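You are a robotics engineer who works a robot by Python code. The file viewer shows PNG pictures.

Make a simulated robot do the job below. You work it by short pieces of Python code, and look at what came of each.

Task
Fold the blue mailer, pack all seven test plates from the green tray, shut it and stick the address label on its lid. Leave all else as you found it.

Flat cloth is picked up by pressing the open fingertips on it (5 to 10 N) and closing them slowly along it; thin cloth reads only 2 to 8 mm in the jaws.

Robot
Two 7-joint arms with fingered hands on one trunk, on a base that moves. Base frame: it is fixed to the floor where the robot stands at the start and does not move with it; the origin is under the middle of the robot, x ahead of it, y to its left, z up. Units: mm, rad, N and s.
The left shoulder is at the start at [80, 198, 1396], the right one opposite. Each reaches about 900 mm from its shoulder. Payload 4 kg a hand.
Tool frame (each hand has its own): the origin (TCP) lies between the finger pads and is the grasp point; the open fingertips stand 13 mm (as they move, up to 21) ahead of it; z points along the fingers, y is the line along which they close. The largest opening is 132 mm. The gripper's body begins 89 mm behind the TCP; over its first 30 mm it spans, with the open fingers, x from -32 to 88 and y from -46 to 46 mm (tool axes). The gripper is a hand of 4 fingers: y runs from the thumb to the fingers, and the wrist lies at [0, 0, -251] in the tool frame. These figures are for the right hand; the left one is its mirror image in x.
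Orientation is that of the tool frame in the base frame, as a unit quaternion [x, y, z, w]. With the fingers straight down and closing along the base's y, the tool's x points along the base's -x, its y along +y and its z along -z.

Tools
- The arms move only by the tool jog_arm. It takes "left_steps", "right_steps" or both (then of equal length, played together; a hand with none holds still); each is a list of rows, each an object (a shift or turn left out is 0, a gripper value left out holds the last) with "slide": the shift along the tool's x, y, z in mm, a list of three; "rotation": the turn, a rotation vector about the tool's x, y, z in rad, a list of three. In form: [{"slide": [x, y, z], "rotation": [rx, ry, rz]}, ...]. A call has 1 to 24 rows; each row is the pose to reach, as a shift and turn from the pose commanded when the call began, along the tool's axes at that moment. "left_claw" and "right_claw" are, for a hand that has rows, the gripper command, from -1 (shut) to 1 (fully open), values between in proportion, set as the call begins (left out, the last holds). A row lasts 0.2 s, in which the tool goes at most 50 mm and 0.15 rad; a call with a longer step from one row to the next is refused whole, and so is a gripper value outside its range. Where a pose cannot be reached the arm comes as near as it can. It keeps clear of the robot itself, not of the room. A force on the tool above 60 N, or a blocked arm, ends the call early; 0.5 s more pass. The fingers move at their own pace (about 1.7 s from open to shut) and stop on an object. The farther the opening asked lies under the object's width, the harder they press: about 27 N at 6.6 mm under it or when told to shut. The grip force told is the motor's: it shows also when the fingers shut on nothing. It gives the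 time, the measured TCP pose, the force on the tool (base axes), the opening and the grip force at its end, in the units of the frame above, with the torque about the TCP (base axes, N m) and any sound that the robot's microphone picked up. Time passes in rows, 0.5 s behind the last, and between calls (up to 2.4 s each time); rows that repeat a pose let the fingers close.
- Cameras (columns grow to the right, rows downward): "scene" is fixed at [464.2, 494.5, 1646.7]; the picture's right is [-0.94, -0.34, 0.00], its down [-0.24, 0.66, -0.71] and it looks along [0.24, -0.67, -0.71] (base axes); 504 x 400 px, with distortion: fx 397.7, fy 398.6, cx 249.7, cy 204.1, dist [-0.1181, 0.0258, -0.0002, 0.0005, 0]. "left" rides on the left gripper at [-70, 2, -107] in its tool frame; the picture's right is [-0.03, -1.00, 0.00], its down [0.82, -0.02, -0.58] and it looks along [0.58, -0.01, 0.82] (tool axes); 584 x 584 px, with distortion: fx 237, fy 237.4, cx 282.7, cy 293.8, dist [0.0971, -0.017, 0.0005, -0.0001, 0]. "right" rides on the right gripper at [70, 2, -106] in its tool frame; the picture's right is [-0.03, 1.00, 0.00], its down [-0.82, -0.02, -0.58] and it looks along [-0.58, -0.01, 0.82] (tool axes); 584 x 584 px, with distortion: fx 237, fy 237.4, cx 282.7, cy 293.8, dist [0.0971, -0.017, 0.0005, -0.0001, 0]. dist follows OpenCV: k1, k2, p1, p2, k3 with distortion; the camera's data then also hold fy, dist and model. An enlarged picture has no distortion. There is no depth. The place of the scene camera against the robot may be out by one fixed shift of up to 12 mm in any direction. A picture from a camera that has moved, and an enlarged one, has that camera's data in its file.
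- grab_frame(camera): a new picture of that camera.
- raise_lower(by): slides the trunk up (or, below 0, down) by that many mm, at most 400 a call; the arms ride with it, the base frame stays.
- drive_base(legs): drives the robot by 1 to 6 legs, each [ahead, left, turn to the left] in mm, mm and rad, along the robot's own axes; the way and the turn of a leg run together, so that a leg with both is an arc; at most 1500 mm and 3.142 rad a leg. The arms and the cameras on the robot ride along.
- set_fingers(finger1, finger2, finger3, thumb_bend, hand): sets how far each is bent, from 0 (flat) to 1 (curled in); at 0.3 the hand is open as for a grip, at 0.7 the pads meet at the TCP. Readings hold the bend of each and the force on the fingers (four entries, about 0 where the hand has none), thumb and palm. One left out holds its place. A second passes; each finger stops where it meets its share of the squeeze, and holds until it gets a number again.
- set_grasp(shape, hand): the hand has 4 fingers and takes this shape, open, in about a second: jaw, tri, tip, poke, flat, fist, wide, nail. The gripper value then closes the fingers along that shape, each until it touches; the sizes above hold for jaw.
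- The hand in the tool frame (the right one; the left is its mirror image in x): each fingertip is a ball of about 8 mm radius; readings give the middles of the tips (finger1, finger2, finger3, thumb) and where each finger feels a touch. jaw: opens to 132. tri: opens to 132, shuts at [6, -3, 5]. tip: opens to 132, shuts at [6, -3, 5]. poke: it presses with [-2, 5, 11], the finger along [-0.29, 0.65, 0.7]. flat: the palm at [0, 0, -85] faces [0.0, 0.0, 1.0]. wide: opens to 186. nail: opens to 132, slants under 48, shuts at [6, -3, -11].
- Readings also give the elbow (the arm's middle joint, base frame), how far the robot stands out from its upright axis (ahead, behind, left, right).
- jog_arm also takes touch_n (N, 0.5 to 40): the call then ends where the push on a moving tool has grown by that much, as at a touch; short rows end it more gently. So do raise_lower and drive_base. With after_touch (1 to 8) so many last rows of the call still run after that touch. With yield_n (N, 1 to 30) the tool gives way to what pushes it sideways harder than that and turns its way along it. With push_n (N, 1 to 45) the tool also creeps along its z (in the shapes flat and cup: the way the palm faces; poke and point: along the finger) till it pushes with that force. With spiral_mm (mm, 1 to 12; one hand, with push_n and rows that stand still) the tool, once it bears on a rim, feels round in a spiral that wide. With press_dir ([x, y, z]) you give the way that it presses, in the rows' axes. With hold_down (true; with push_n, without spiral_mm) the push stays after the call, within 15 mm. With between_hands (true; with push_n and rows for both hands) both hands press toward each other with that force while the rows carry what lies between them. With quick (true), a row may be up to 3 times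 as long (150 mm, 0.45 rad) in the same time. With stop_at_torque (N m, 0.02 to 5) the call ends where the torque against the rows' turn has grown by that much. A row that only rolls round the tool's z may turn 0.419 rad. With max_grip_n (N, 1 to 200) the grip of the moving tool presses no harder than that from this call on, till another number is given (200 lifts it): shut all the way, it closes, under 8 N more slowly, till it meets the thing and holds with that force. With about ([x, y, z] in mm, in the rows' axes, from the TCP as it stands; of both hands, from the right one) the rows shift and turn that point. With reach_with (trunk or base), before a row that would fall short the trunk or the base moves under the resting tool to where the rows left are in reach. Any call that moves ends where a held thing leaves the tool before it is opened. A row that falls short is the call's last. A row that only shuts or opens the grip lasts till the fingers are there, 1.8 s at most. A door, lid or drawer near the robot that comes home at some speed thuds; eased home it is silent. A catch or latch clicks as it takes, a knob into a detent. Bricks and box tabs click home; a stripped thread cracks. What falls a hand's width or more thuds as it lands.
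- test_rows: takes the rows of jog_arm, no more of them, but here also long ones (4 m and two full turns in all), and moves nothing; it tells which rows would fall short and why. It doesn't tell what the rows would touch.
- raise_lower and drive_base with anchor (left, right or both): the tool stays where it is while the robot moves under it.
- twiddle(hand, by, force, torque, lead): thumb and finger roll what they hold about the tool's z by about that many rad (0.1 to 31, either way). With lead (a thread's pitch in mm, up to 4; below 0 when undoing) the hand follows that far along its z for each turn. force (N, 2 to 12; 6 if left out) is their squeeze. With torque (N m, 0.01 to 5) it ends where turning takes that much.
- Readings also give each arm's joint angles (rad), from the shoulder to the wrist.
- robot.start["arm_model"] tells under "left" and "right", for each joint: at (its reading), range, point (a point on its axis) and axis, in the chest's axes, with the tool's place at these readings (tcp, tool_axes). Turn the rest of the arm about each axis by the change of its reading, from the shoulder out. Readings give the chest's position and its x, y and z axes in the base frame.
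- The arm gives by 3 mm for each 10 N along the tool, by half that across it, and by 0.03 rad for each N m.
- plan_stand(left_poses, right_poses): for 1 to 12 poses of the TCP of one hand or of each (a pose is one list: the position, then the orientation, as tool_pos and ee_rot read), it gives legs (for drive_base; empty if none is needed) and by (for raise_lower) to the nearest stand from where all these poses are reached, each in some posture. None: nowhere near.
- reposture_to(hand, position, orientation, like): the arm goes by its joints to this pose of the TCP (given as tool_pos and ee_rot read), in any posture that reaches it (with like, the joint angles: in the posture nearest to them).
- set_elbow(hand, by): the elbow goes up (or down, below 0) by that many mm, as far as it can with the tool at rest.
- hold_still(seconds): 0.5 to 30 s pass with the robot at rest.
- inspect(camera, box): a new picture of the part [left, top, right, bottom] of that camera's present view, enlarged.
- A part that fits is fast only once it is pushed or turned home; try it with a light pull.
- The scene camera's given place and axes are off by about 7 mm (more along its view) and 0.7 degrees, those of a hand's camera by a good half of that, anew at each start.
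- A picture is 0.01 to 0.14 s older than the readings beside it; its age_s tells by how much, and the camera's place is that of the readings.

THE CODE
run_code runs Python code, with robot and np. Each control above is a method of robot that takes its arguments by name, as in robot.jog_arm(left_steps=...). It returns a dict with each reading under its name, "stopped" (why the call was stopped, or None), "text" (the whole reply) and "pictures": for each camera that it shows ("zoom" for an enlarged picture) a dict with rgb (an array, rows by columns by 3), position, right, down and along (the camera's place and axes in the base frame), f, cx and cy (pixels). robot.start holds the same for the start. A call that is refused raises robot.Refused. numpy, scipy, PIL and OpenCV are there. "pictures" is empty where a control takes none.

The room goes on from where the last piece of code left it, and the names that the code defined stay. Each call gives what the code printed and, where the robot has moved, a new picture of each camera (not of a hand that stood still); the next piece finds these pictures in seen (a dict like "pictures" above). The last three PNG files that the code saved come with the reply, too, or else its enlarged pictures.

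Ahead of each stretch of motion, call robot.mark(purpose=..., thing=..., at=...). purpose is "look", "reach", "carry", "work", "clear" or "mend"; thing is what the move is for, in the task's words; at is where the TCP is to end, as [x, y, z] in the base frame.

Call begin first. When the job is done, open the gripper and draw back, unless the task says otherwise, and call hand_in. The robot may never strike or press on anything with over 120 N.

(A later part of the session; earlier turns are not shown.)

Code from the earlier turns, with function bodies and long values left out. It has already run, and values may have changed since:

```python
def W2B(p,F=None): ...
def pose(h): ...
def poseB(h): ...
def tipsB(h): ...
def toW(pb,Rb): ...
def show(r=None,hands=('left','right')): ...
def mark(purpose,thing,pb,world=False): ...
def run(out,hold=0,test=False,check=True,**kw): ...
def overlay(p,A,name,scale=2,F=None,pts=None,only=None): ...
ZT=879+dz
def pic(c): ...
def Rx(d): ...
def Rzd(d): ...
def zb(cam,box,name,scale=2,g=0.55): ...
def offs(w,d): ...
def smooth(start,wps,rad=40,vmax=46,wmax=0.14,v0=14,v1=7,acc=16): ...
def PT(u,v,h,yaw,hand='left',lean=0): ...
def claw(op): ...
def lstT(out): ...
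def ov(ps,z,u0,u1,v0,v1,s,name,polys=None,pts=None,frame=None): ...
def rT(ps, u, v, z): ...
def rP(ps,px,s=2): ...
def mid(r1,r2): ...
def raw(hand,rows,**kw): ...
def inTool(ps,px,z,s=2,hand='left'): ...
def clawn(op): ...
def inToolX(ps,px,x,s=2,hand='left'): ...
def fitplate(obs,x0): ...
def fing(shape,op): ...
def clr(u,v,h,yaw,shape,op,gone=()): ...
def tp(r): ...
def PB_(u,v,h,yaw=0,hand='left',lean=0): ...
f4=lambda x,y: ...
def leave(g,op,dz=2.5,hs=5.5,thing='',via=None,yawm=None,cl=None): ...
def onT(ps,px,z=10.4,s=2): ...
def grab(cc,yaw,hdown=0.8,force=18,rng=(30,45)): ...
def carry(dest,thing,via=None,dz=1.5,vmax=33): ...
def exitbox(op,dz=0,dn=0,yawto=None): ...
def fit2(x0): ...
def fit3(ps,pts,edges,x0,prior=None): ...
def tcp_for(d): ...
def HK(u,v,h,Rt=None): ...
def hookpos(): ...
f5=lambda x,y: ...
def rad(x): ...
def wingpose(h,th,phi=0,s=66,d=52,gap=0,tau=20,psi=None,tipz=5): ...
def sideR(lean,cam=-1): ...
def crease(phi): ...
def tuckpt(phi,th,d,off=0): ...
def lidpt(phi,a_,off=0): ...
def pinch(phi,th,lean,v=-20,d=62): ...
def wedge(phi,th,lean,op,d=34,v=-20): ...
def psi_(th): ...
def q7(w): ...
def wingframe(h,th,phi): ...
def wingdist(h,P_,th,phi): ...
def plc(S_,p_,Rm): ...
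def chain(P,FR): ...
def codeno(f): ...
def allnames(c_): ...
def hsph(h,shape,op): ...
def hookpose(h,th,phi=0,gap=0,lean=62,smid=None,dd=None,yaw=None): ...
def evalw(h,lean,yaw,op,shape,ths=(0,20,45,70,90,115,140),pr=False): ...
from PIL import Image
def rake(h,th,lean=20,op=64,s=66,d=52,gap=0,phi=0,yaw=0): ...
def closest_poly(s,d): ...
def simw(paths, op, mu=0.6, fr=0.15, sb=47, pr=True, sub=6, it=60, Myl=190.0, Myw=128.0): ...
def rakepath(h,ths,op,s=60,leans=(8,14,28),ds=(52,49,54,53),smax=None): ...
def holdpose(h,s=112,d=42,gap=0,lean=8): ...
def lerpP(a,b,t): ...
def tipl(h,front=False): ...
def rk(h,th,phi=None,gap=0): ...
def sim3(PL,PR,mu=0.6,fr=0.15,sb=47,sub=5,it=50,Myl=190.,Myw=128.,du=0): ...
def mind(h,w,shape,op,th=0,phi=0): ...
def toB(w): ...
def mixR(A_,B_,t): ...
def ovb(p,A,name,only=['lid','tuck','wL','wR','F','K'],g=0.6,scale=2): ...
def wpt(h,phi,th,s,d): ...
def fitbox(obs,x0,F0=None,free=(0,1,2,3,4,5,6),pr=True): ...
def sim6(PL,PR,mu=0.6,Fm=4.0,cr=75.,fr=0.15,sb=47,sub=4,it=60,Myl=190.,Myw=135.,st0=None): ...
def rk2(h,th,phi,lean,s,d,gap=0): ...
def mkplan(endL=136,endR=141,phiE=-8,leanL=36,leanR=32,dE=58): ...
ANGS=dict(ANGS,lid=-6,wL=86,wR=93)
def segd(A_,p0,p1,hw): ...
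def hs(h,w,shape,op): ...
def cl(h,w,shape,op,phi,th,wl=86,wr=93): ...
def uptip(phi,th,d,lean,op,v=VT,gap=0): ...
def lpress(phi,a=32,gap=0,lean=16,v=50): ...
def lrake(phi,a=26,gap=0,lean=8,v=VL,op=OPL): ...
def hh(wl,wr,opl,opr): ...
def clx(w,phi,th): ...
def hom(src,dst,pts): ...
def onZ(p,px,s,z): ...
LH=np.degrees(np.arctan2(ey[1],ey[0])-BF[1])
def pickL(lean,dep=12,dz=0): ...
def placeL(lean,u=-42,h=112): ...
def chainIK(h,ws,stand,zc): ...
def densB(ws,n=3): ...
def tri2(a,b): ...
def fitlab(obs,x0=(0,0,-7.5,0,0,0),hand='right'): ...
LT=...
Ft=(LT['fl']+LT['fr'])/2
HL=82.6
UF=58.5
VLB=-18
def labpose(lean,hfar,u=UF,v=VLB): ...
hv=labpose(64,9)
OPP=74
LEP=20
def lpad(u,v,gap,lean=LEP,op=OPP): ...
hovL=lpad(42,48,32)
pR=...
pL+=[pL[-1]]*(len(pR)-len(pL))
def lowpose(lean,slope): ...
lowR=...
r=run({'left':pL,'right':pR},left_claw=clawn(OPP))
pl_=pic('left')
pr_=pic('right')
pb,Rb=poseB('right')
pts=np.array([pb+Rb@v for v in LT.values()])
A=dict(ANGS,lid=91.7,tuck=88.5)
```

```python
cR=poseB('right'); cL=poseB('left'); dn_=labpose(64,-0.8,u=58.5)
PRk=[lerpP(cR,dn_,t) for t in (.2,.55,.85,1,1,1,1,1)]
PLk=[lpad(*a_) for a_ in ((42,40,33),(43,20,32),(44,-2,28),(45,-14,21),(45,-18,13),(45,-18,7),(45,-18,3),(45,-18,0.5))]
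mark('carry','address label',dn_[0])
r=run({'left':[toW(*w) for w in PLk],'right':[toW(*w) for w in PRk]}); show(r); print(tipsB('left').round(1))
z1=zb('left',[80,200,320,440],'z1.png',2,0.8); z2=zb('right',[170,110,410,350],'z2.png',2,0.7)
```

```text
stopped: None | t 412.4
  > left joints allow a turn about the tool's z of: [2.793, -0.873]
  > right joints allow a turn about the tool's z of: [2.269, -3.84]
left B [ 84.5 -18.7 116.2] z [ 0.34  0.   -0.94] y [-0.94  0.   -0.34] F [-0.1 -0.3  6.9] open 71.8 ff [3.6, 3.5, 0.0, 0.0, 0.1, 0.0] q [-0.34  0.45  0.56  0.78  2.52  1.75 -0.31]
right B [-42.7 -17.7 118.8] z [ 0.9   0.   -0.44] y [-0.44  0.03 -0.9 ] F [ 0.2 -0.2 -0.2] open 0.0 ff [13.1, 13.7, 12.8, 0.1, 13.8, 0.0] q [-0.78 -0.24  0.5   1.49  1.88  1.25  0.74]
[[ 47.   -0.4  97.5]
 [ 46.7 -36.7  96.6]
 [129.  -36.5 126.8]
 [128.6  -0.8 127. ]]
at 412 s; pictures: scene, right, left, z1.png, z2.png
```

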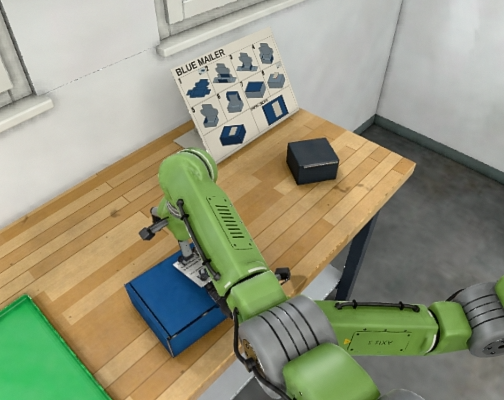

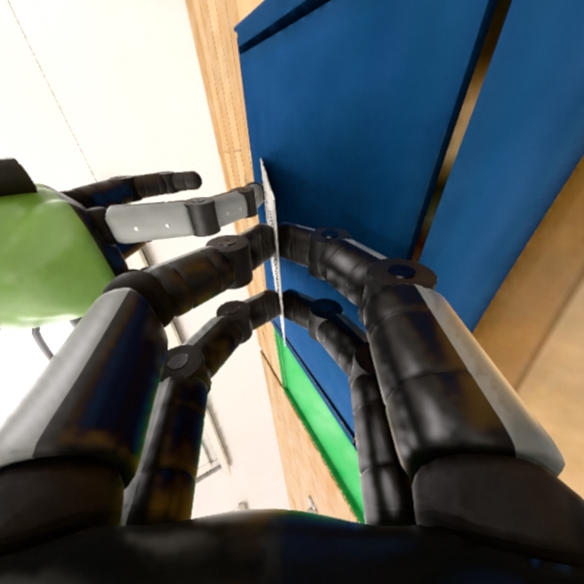

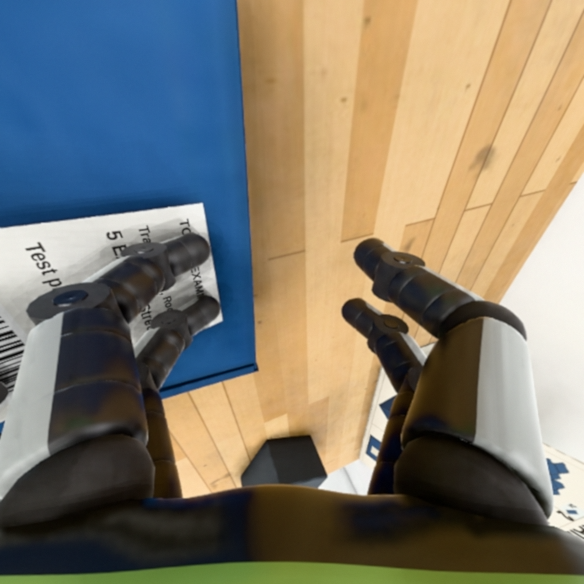

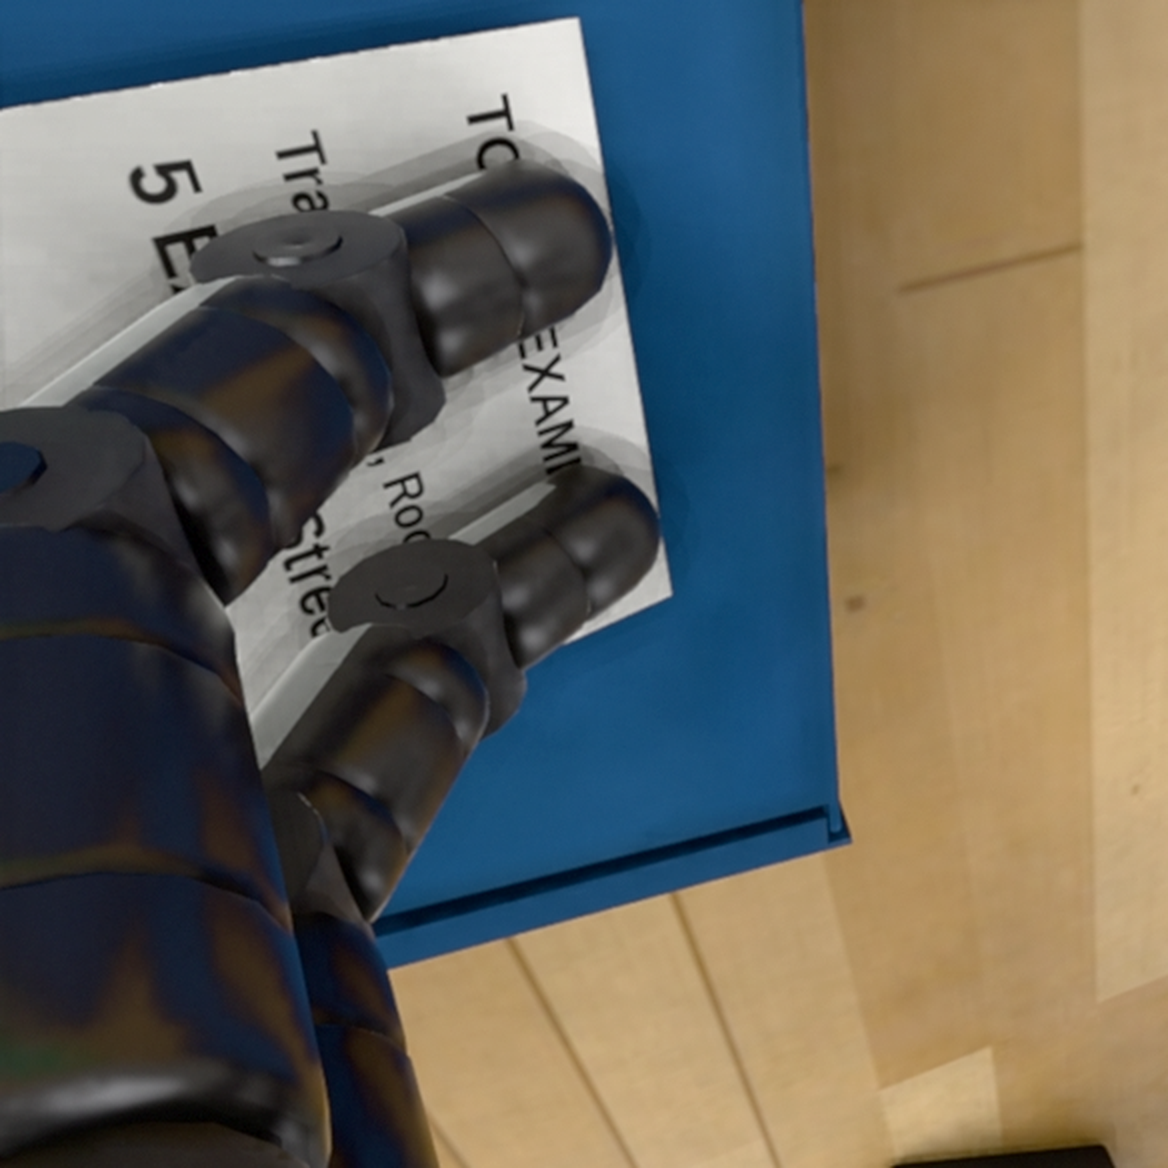

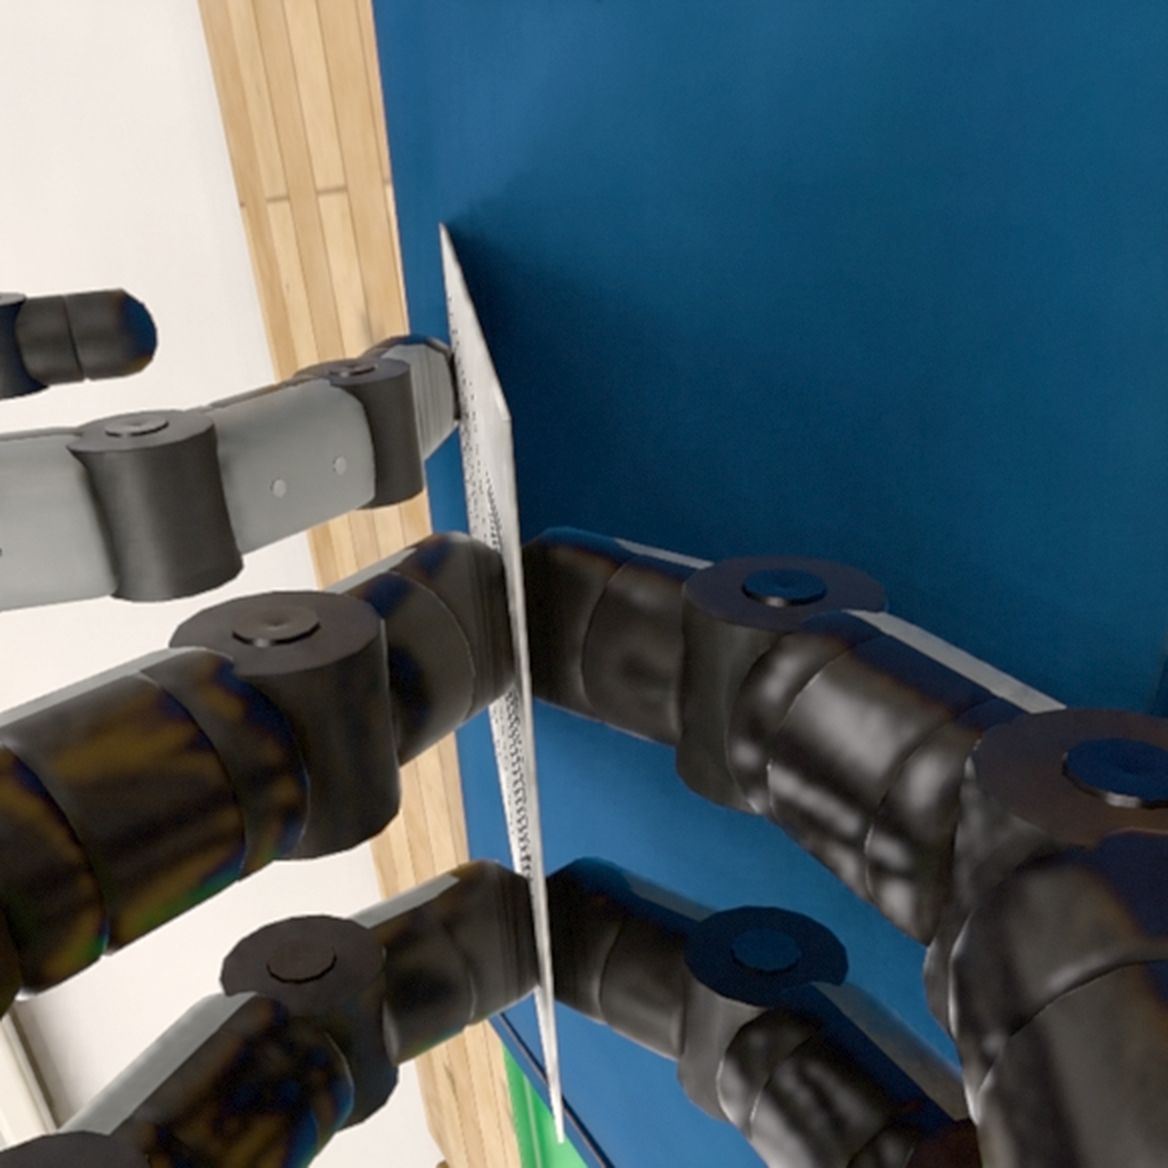

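```python
cR=poseB('right'); cL=poseB('left')
dRs=[(0,0,0),(-3,0,0),(-10,0,0),(-19,-1,0),(-31,-8,0),(-45,-30,1),(-58,-60,3),(-66,-85,5),(-68,-93,6)]
dLs=[0,0,-1,-2.5,-4,-5,-5.5,-5.5,-5.5]
mark('clear','address label',cR[0]+dRs[-1])
r=run({'left':[toW(cL[0]+[0,0,z],cL[1]) for z in dLs],'right':[toW(cR[0]+d_,cR[1]) for d_ in dRs]},right_claw=claw(11),max_grip_n=200); show(r); print(tipsB('left').round(1))
z2=zb('right',[130,110,400,380],'z2.png',2,0.7); zs=zb('scene',[110,215,290,358],'zs.png',2,0.8)
```

```text
stopped: None | t 416.2
  > left joints allow a turn about the tool's z of: [2.793, -3.316]
  > right joints allow a turn about the tool's z of: [2.269, -4.014]
left B [ 83.4 -19.3 112.2] z [ 0.33  0.   -0.94] y [-0.94 -0.   -0.33] F [-0.7  2.  13.5] open 72.6 ff [6.1, 7.8, 0.1, 0.0, 0.0, 0.0] q [-0.34  0.47  0.55  0.76  2.52  1.74 -0.31]
right B [-108.5 -112.3  125.9] z [ 0.9   0.01 -0.44] y [-0.44  0.04 -0.9 ] F [-0.5 -0.1 -0.4] open 10.5 ff [0.0, 0.1, 0.0, 0.0, 0.0, 0.0] q [-0.75 -0.61  0.53  1.83  1.91  1.22  0.74]
[[ 41.6  -2.   92.6]
 [ 41.9 -37.5  92.6]
 [128.  -37.1 122.6]
 [127.7  -1.4 122.7]]
at 416 s; pictures: scene, right, z2.png, zs.png
```

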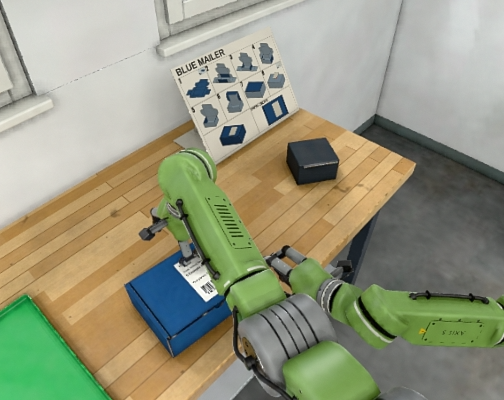

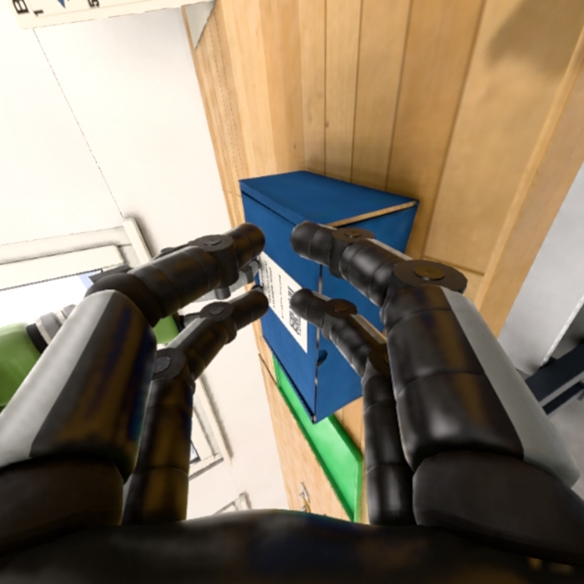

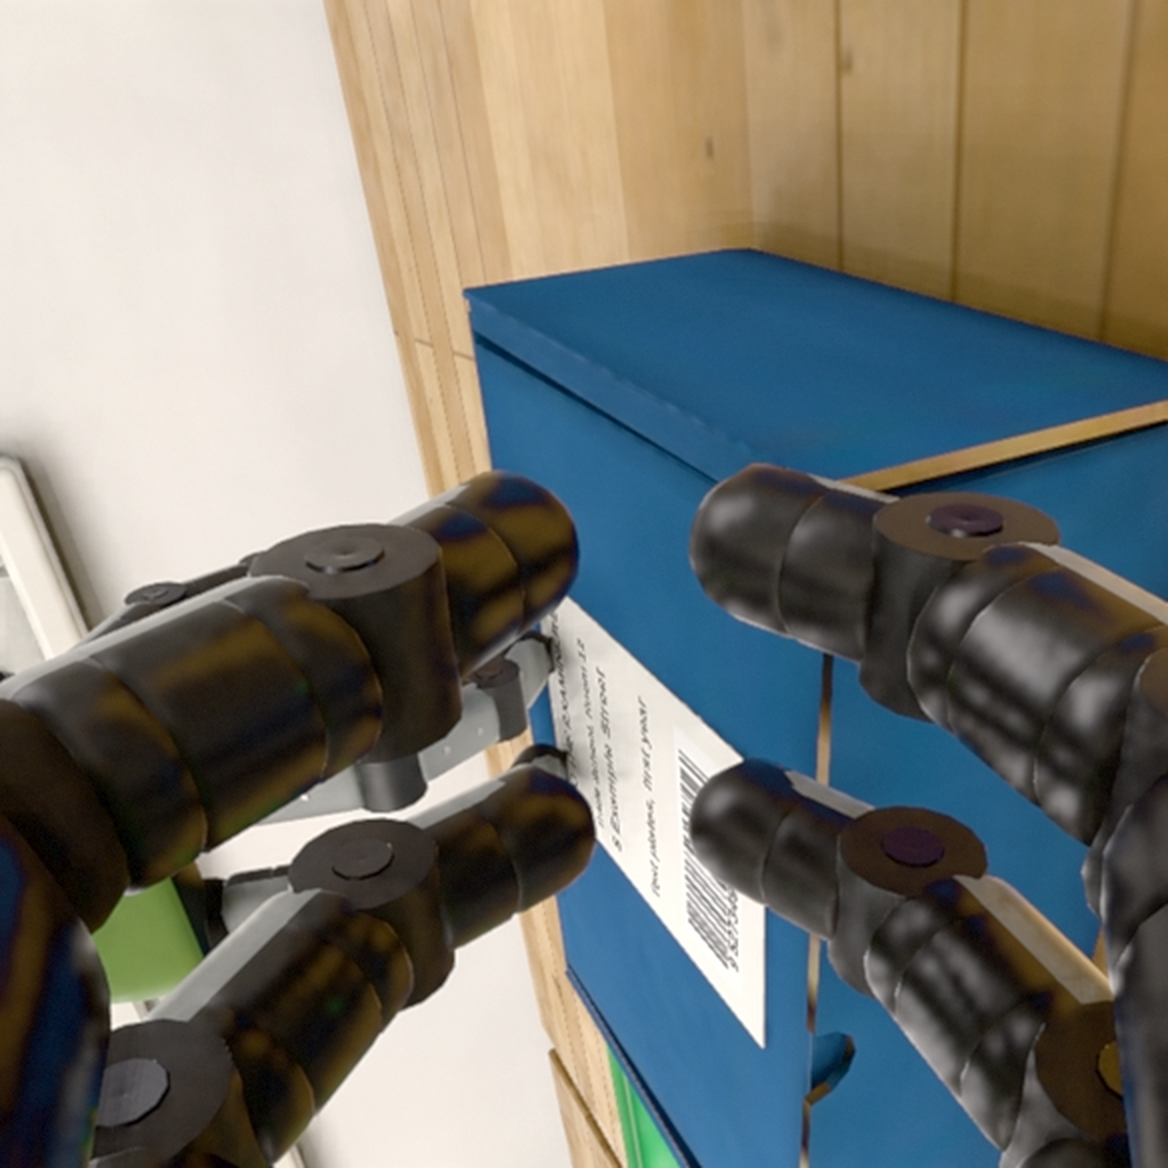

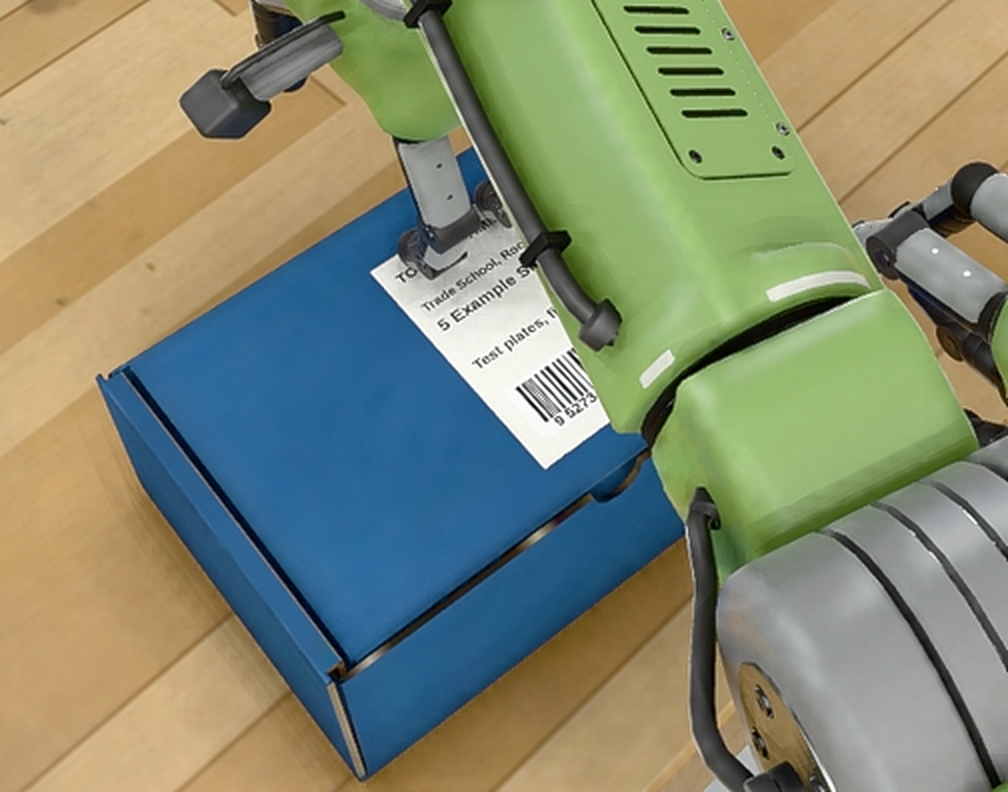

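```python
print([W2B(onZ(zs,px,2,ZT+83)).round(1) for px in ((369,271),(545,470))])
cL=poseB('left')
print(run({'left':[toW(cL[0]+[-x,0,0],cL[1]) for x in (20,50,88)]},test=True))
mark('work','address label',cL[0]+[-88,0,0])
r=run({'left':[toW(cL[0]+[-x,0,z],cL[1]) for x,z in ((1,2),(4,3),(9,3),(15,3),(20,3))]},check=False); show(r,('left',)); print(tipsB('left').round(1))
zs=zb('scene',[110,215,290,358],'zs.png',2,0.8)
```

```text
[array([52.9, 17.1, 83. ]), array([-63.1,  18.1,  83. ])]
TEST 3 rows: every row is in reach
True
stopped: None | t 417.7
  > left joints allow a turn about the tool's z of: [2.793, -3.316]
left B [ 67.4 -19.  111.8] z [ 0.34  0.   -0.94] y [-0.94 -0.   -0.34] F [ 2.8  0.2 10.1] open 71.6 ff [3.7, 5.6, 0.1, 0.0, 0.0, 0.0] q [-0.35  0.36  0.61  0.85  2.5   1.79 -0.32]
[[ 27.9  -1.   91.5]
 [ 28.3 -37.3  93.2]
 [112.  -36.7 122.5]
 [111.5  -1.  122.6]]
at 418 s; pictures: scene, left, zs.png
```

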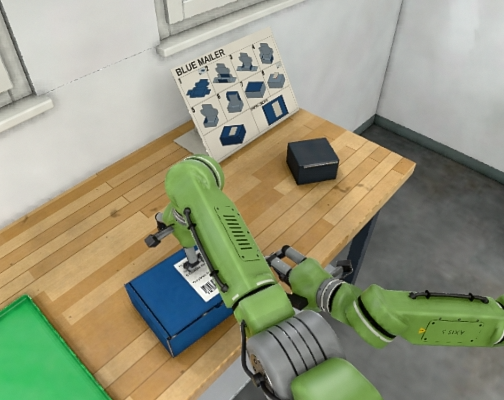

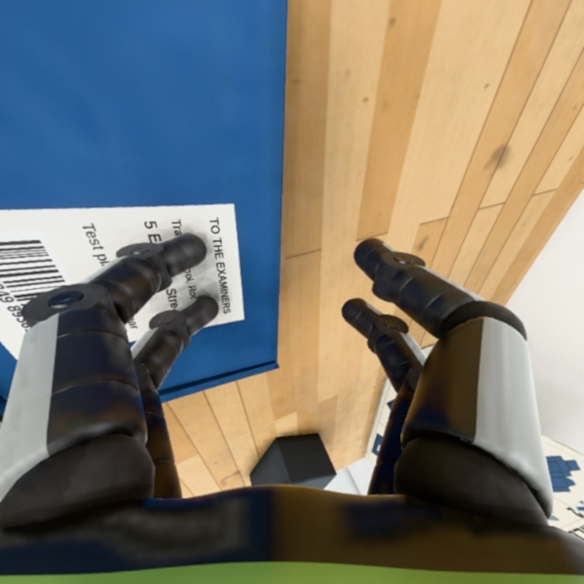

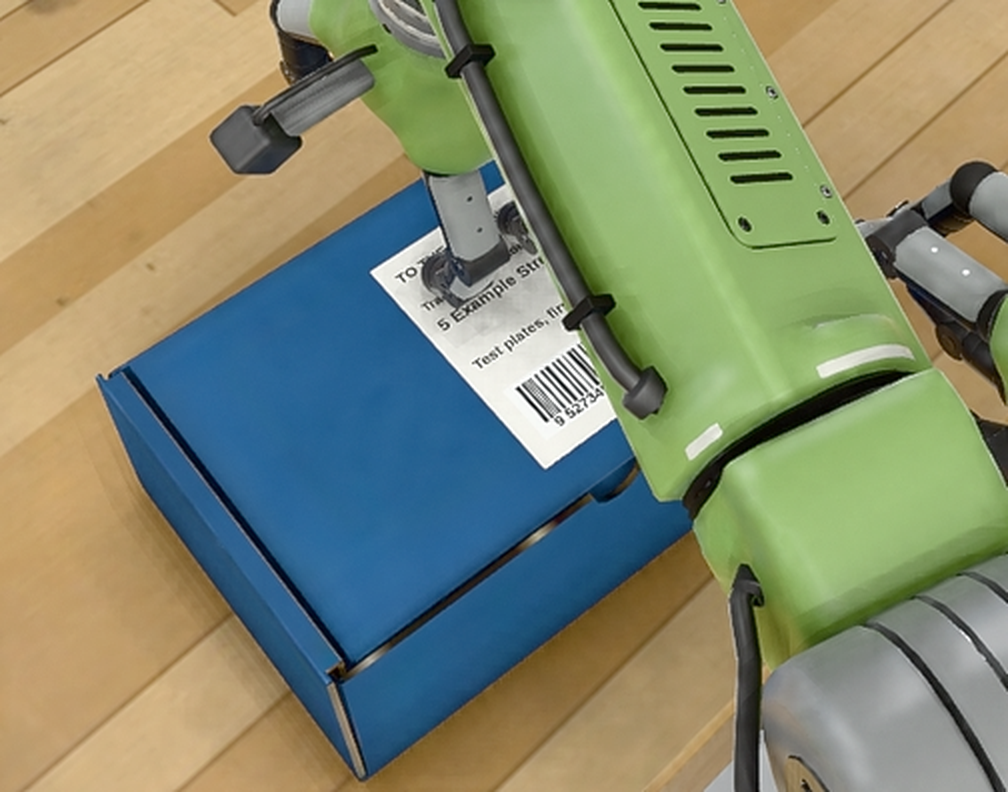

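```python
cL=poseB('left')
r=run({'left':[toW(cL[0]+[-x,-0.5,z],cL[1]) for x,z in ((4,0.5),(13,0.8),(24,0.8),(35,0.6),(46,0.3),(57,0),(67,-0.3),(75,-0.6),(79,-1))]}); show(r,('left',)); print(tipsB('left').round(1))
zs=zb('scene',[110,215,290,358],'zs.png',2,0.8); z2=zb('right',[130,110,400,380],'z2.png',2,0.7)
```

```text
stopped: None | t 419.9
  > left joints allow a turn about the tool's z of: [2.793, -3.491]
left B [-14.4 -18.3 108.8] z [ 0.34  0.   -0.94] y [-0.94 -0.   -0.34] F [ 1.7 -0.1  5.7] open 71.8 ff [3.0, 3.3, 0.1, 0.1, 0.0, 0.1] q [-0.39  0.    0.8   1.13  2.4   1.96 -0.37]
[[-53.9  -0.3  88.5]
 [-54.7 -36.1  89.6]
 [ 30.1 -36.1 119.5]
 [ 29.7  -0.4 119.6]]
at 420 s; pictures: scene, left, zs.png, z2.png
```

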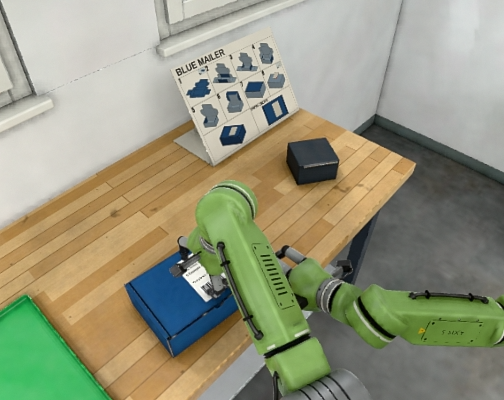

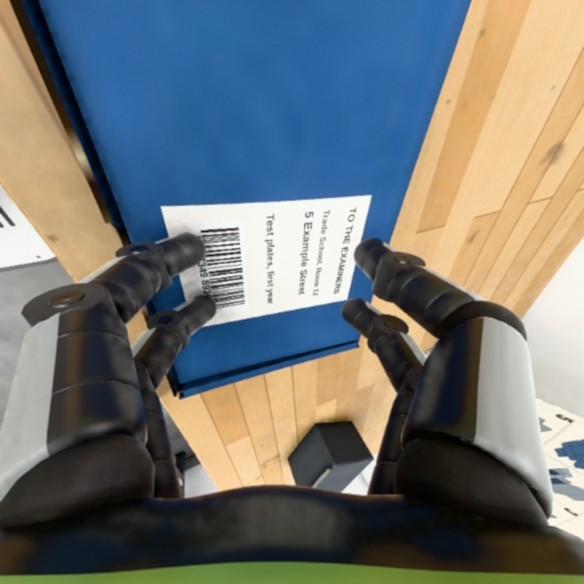

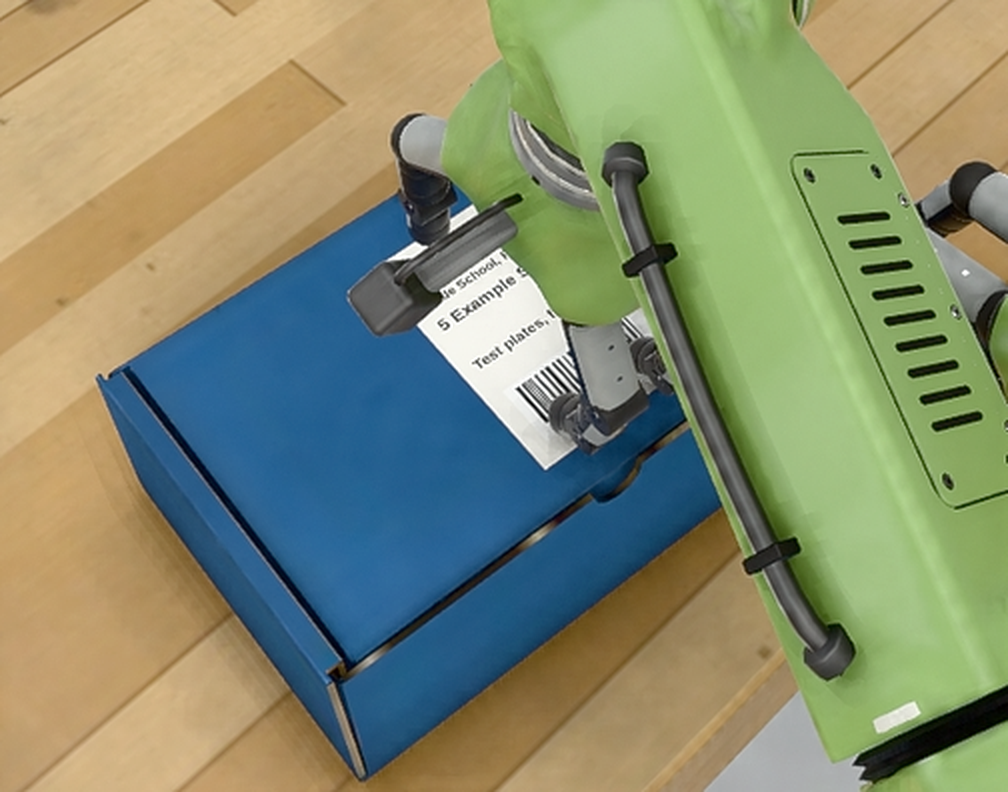

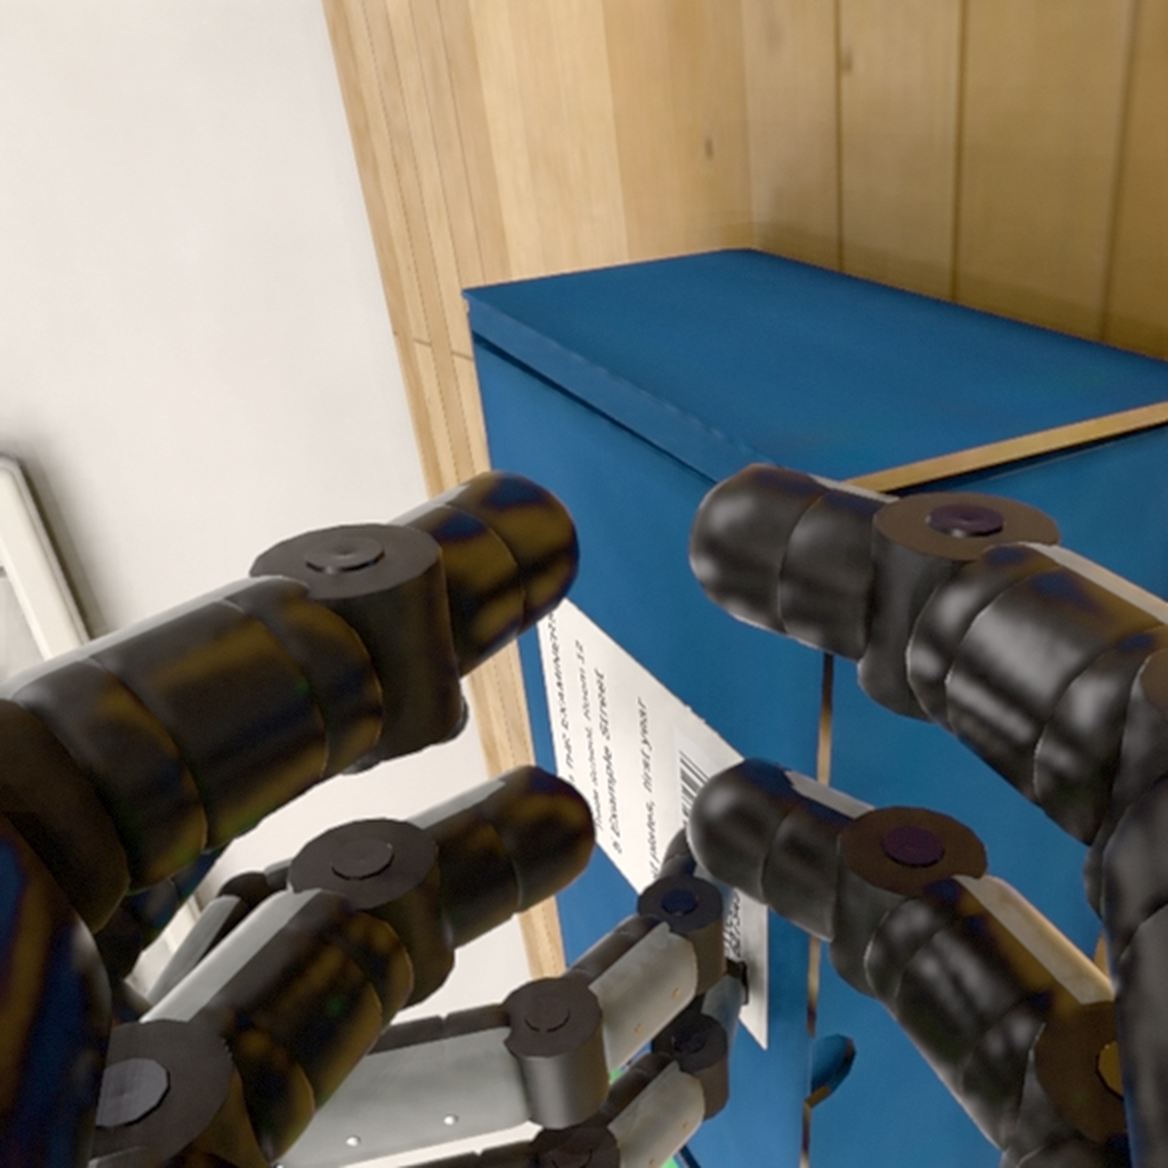

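```python
cL=poseB('left'); cR=poseB('right')
mark('work','address label',cL[0]+[0,0,-1])
r=run({'left':[toW(cL[0]+[1,0,z],cL[1]) for z in (-2,-4)]}); show(r,('left',)); print(tipsB('left').round(1))
cL=poseB('left')
endL=(np.array([-235,70,215.]),sideR(24)); endR=(np.array([-235,-255,185.]),sideR(50))
pL=smooth(pose('left'),[toW(cL[0]+[0,0,75],cL[1]),toW(*endL)],rad=40,v0=14,v1=8,vmax=44)
pR=smooth(pose('right'),[toW(cR[0]+[-45,-55,35],cR[1]),toW(*endR)],rad=40,v0=14,v1=8,vmax=30)
n_=max(len(pL),len(pR)); pL+=[pL[-1]]*(n_-len(pL)); pR+=[pR[-1]]*(n_-len(pR))
print([cl('right',toB(w),'jaw',min(100,11+25*(i+1)),90,90)[3] for i,w in enumerate(pR)],[hh(toB(a_),toB(b_),110,100) for a_,b_ in zip(pL,pR)])
print(run({'left':pL,'right':pR},test=True))
```

```text
stopped: None | t 420.8
  > left joints allow a turn about the tool's z of: [2.793, -3.316]
left B [-14.  -18.7 108.8] z [ 0.34 -0.   -0.94] y [-0.94 -0.   -0.34] F [ 0.2  1.6 12.8] open 71.7 ff [3.8, 9.3, 0.0, 0.1, 0.0, 0.1] q [-0.39  0.01  0.8   1.12  2.41  1.96 -0.38]
[[-53.5  -0.7  88.5]
 [-54.5 -37.   89.2]
 [ 30.5 -36.4 119.4]
 [ 30.2  -0.7 119.5]]
[40, 57, 80, 107, 136, 165, 189, 201, 207, 207] [48, 69, 97, 124, 150, 180, 199, 213, 222, 223]
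TEST 10 rows: every row is in reach
True
at 421 s; pictures: scene
```

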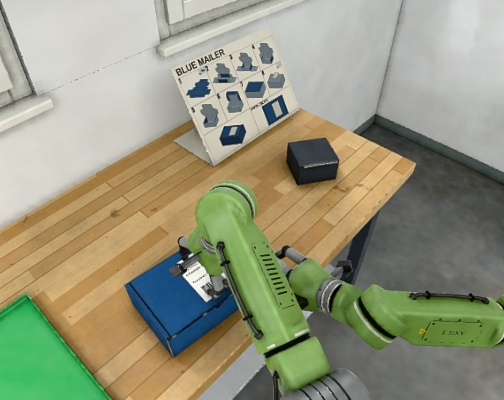

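```python
mark('clear','the shut, labelled mailer',endL[0])
r=run({'left':offs(pL,np.array([0,0,7.])),'right':pR},left_claw=1,right_claw=claw(132)); show(r)
zs=zb('scene',[110,215,290,358],'zs.png',2,0.8)
```

```text
stopped: None | t 423.9
  > left joints allow a turn about the tool's z of: [2.269, -4.189]
  > right joints allow a turn about the tool's z of: [2.793, -3.142]
left B [-235.1   71.7  215.1] z [ 0.41  0.   -0.91] y [-0.91  0.01 -0.41] F [-0.8  0.   0. ] open 131.0 ff [0.1, 0.0, 0.0, 0.0, 0.1, 0.1] q [-0.28 -0.97  1.2   2.04  2.19  2.35 -0.74]
right B [-237.4 -252.9  185.5] z [ 0.77  0.   -0.64] y [-0.64 -0.   -0.77] F [-0.4 -0.9  0.7] open 131.2 ff [0.0, 0.0, 0.0, 0.1, 0.1, 0.0] q [-0.43 -1.15  0.42  2.55  2.33  1.25  0.25]
at 424 s; pictures: scene, right, left, zs.png
```

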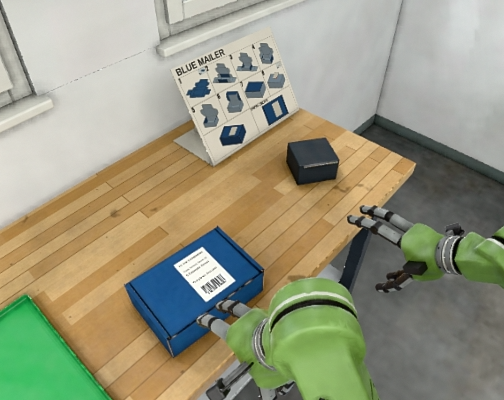

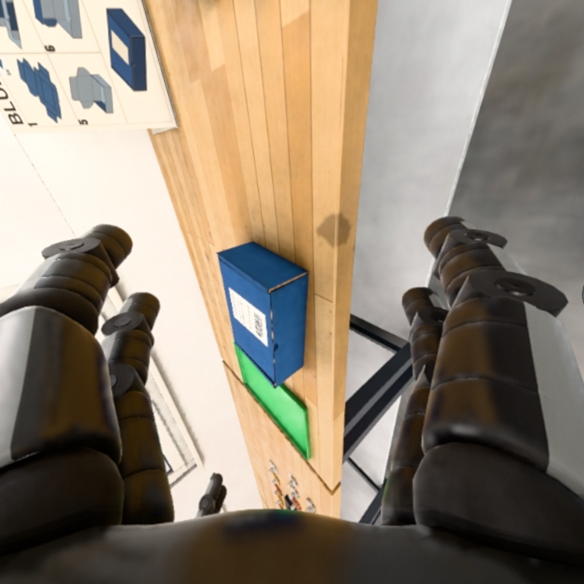

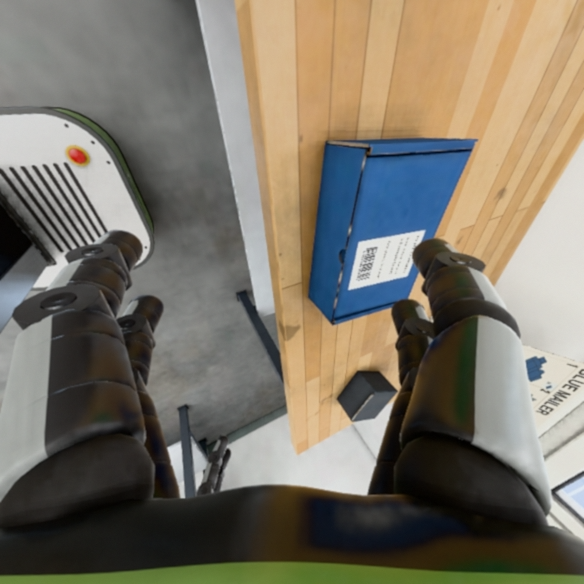

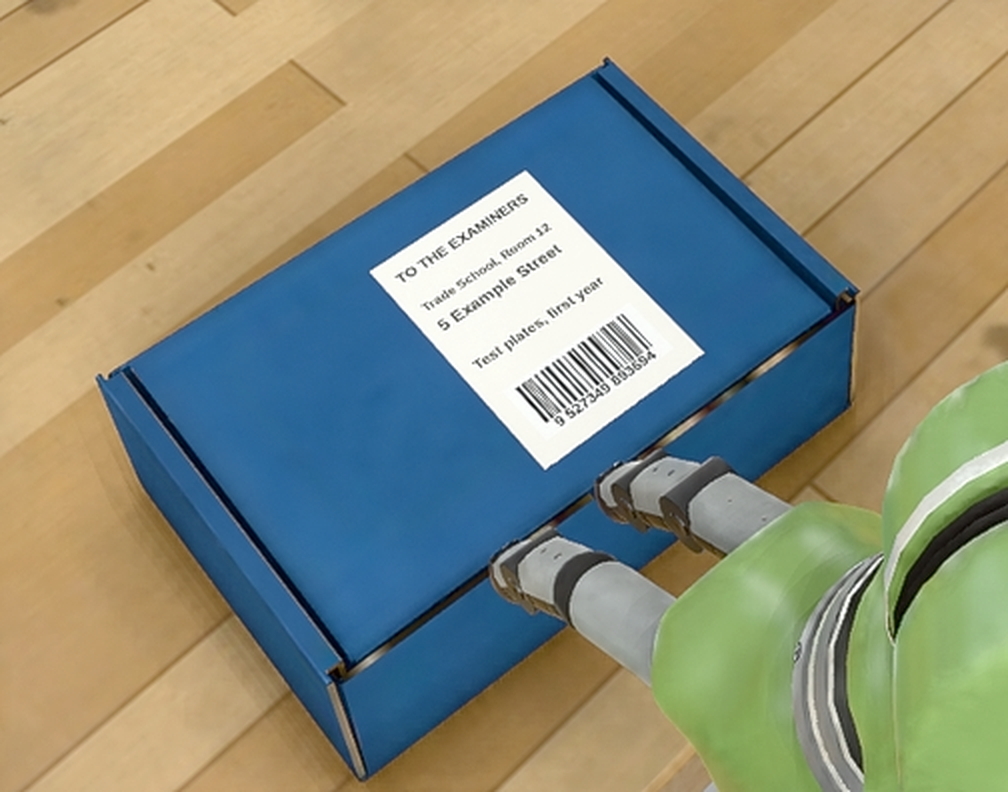

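```python
p0=robot.start['pictures']['scene']['rgb']; p1=robot.grab_frame(camera='scene')['pictures']['scene']['rgb']
Image.fromarray(np.hstack([p0,p1])).resize((1512,600),Image.LANCZOS).save('cmp.png')
z1=zb('left',[290,120,500,330],'z1.png',2,0.7); z2=zb('right',[170,230,410,470],'z2.png',2,0.7)
print(np.mean([W2B(onZ(zs,px,2,ZT+82)) for px in ((369,271),(526,170),(705,353),(545,470))],0).round(1))
```

```text
[ -4.5 -20.8  82. ]
at 424 s; pictures: cmp.png, z1.png, z2.png
```

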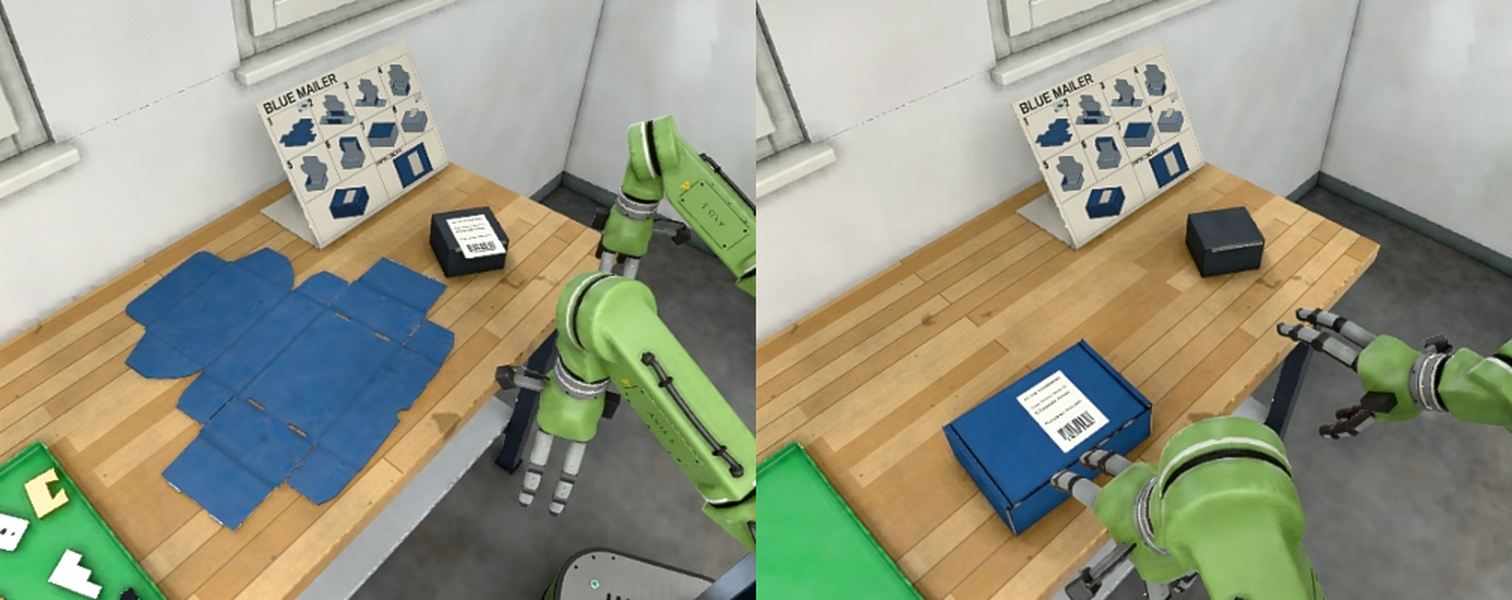

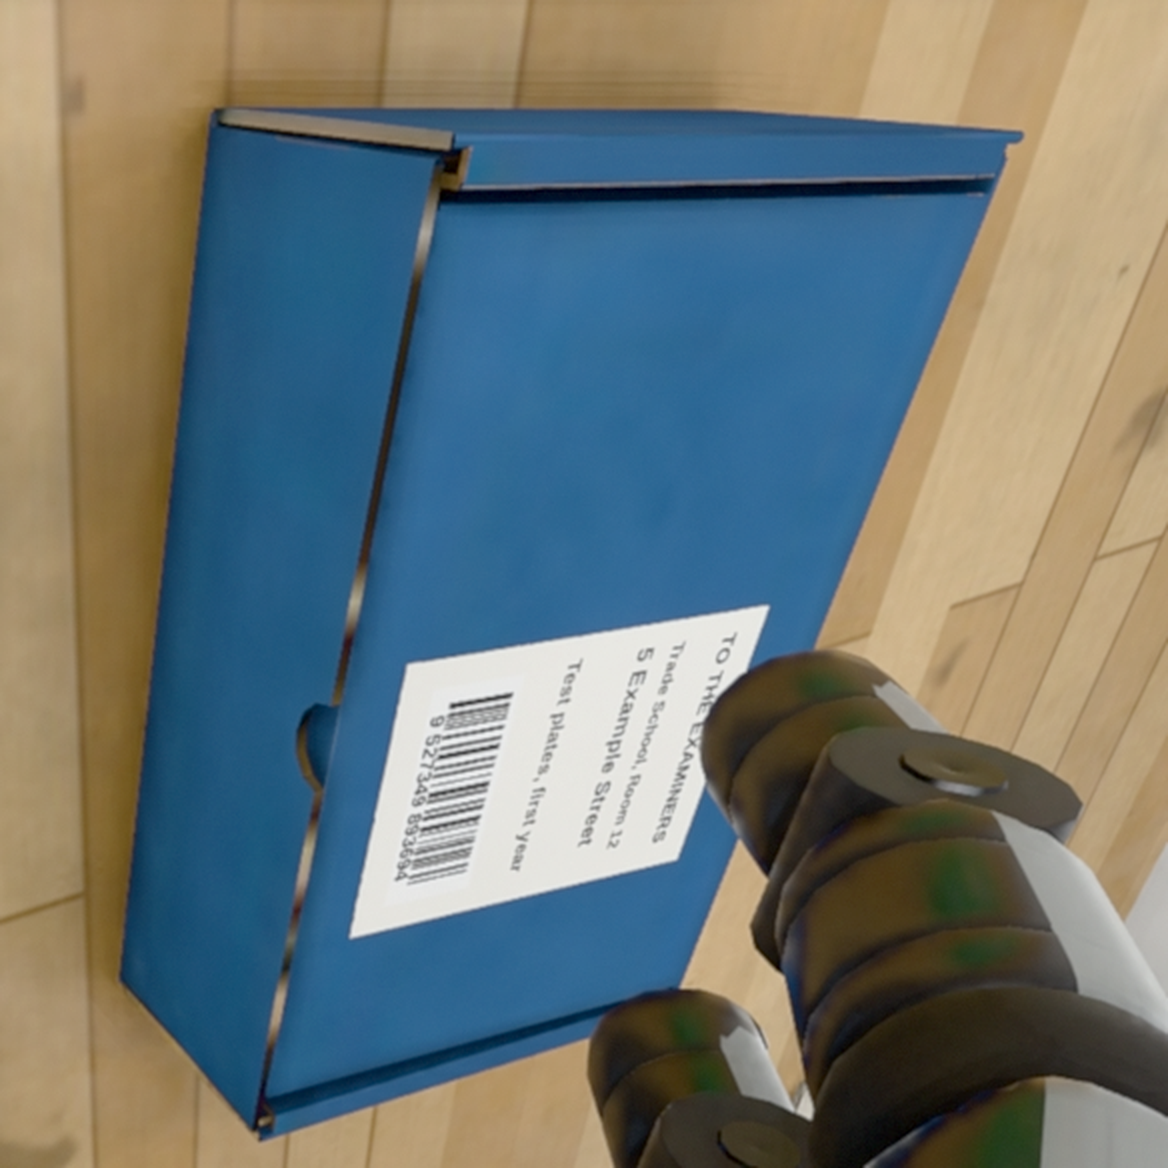

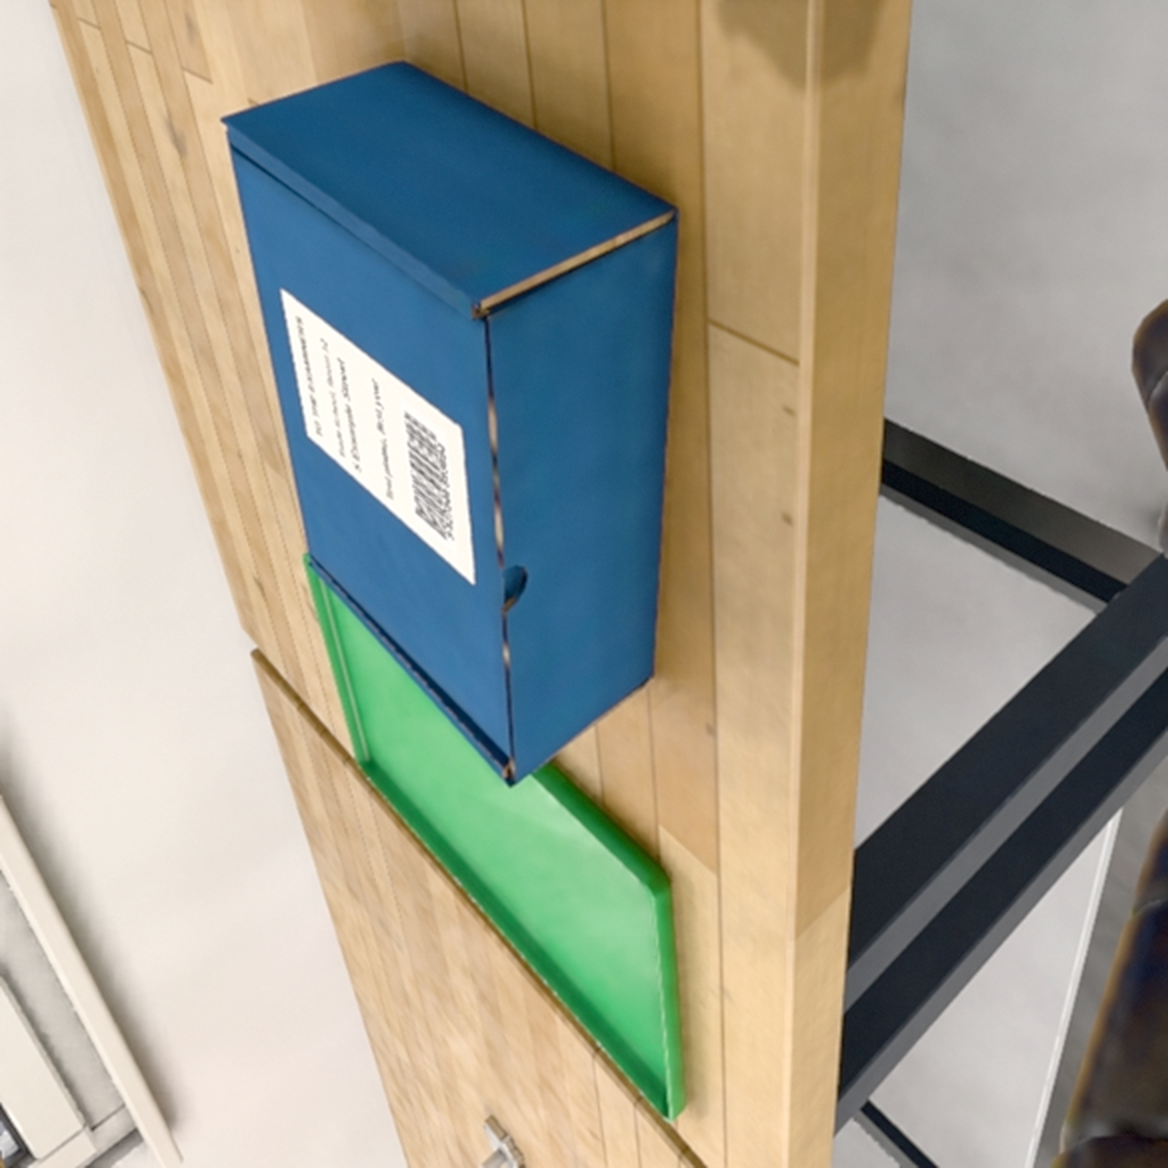

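Request:
hand_in()

```text
Handed in.
```

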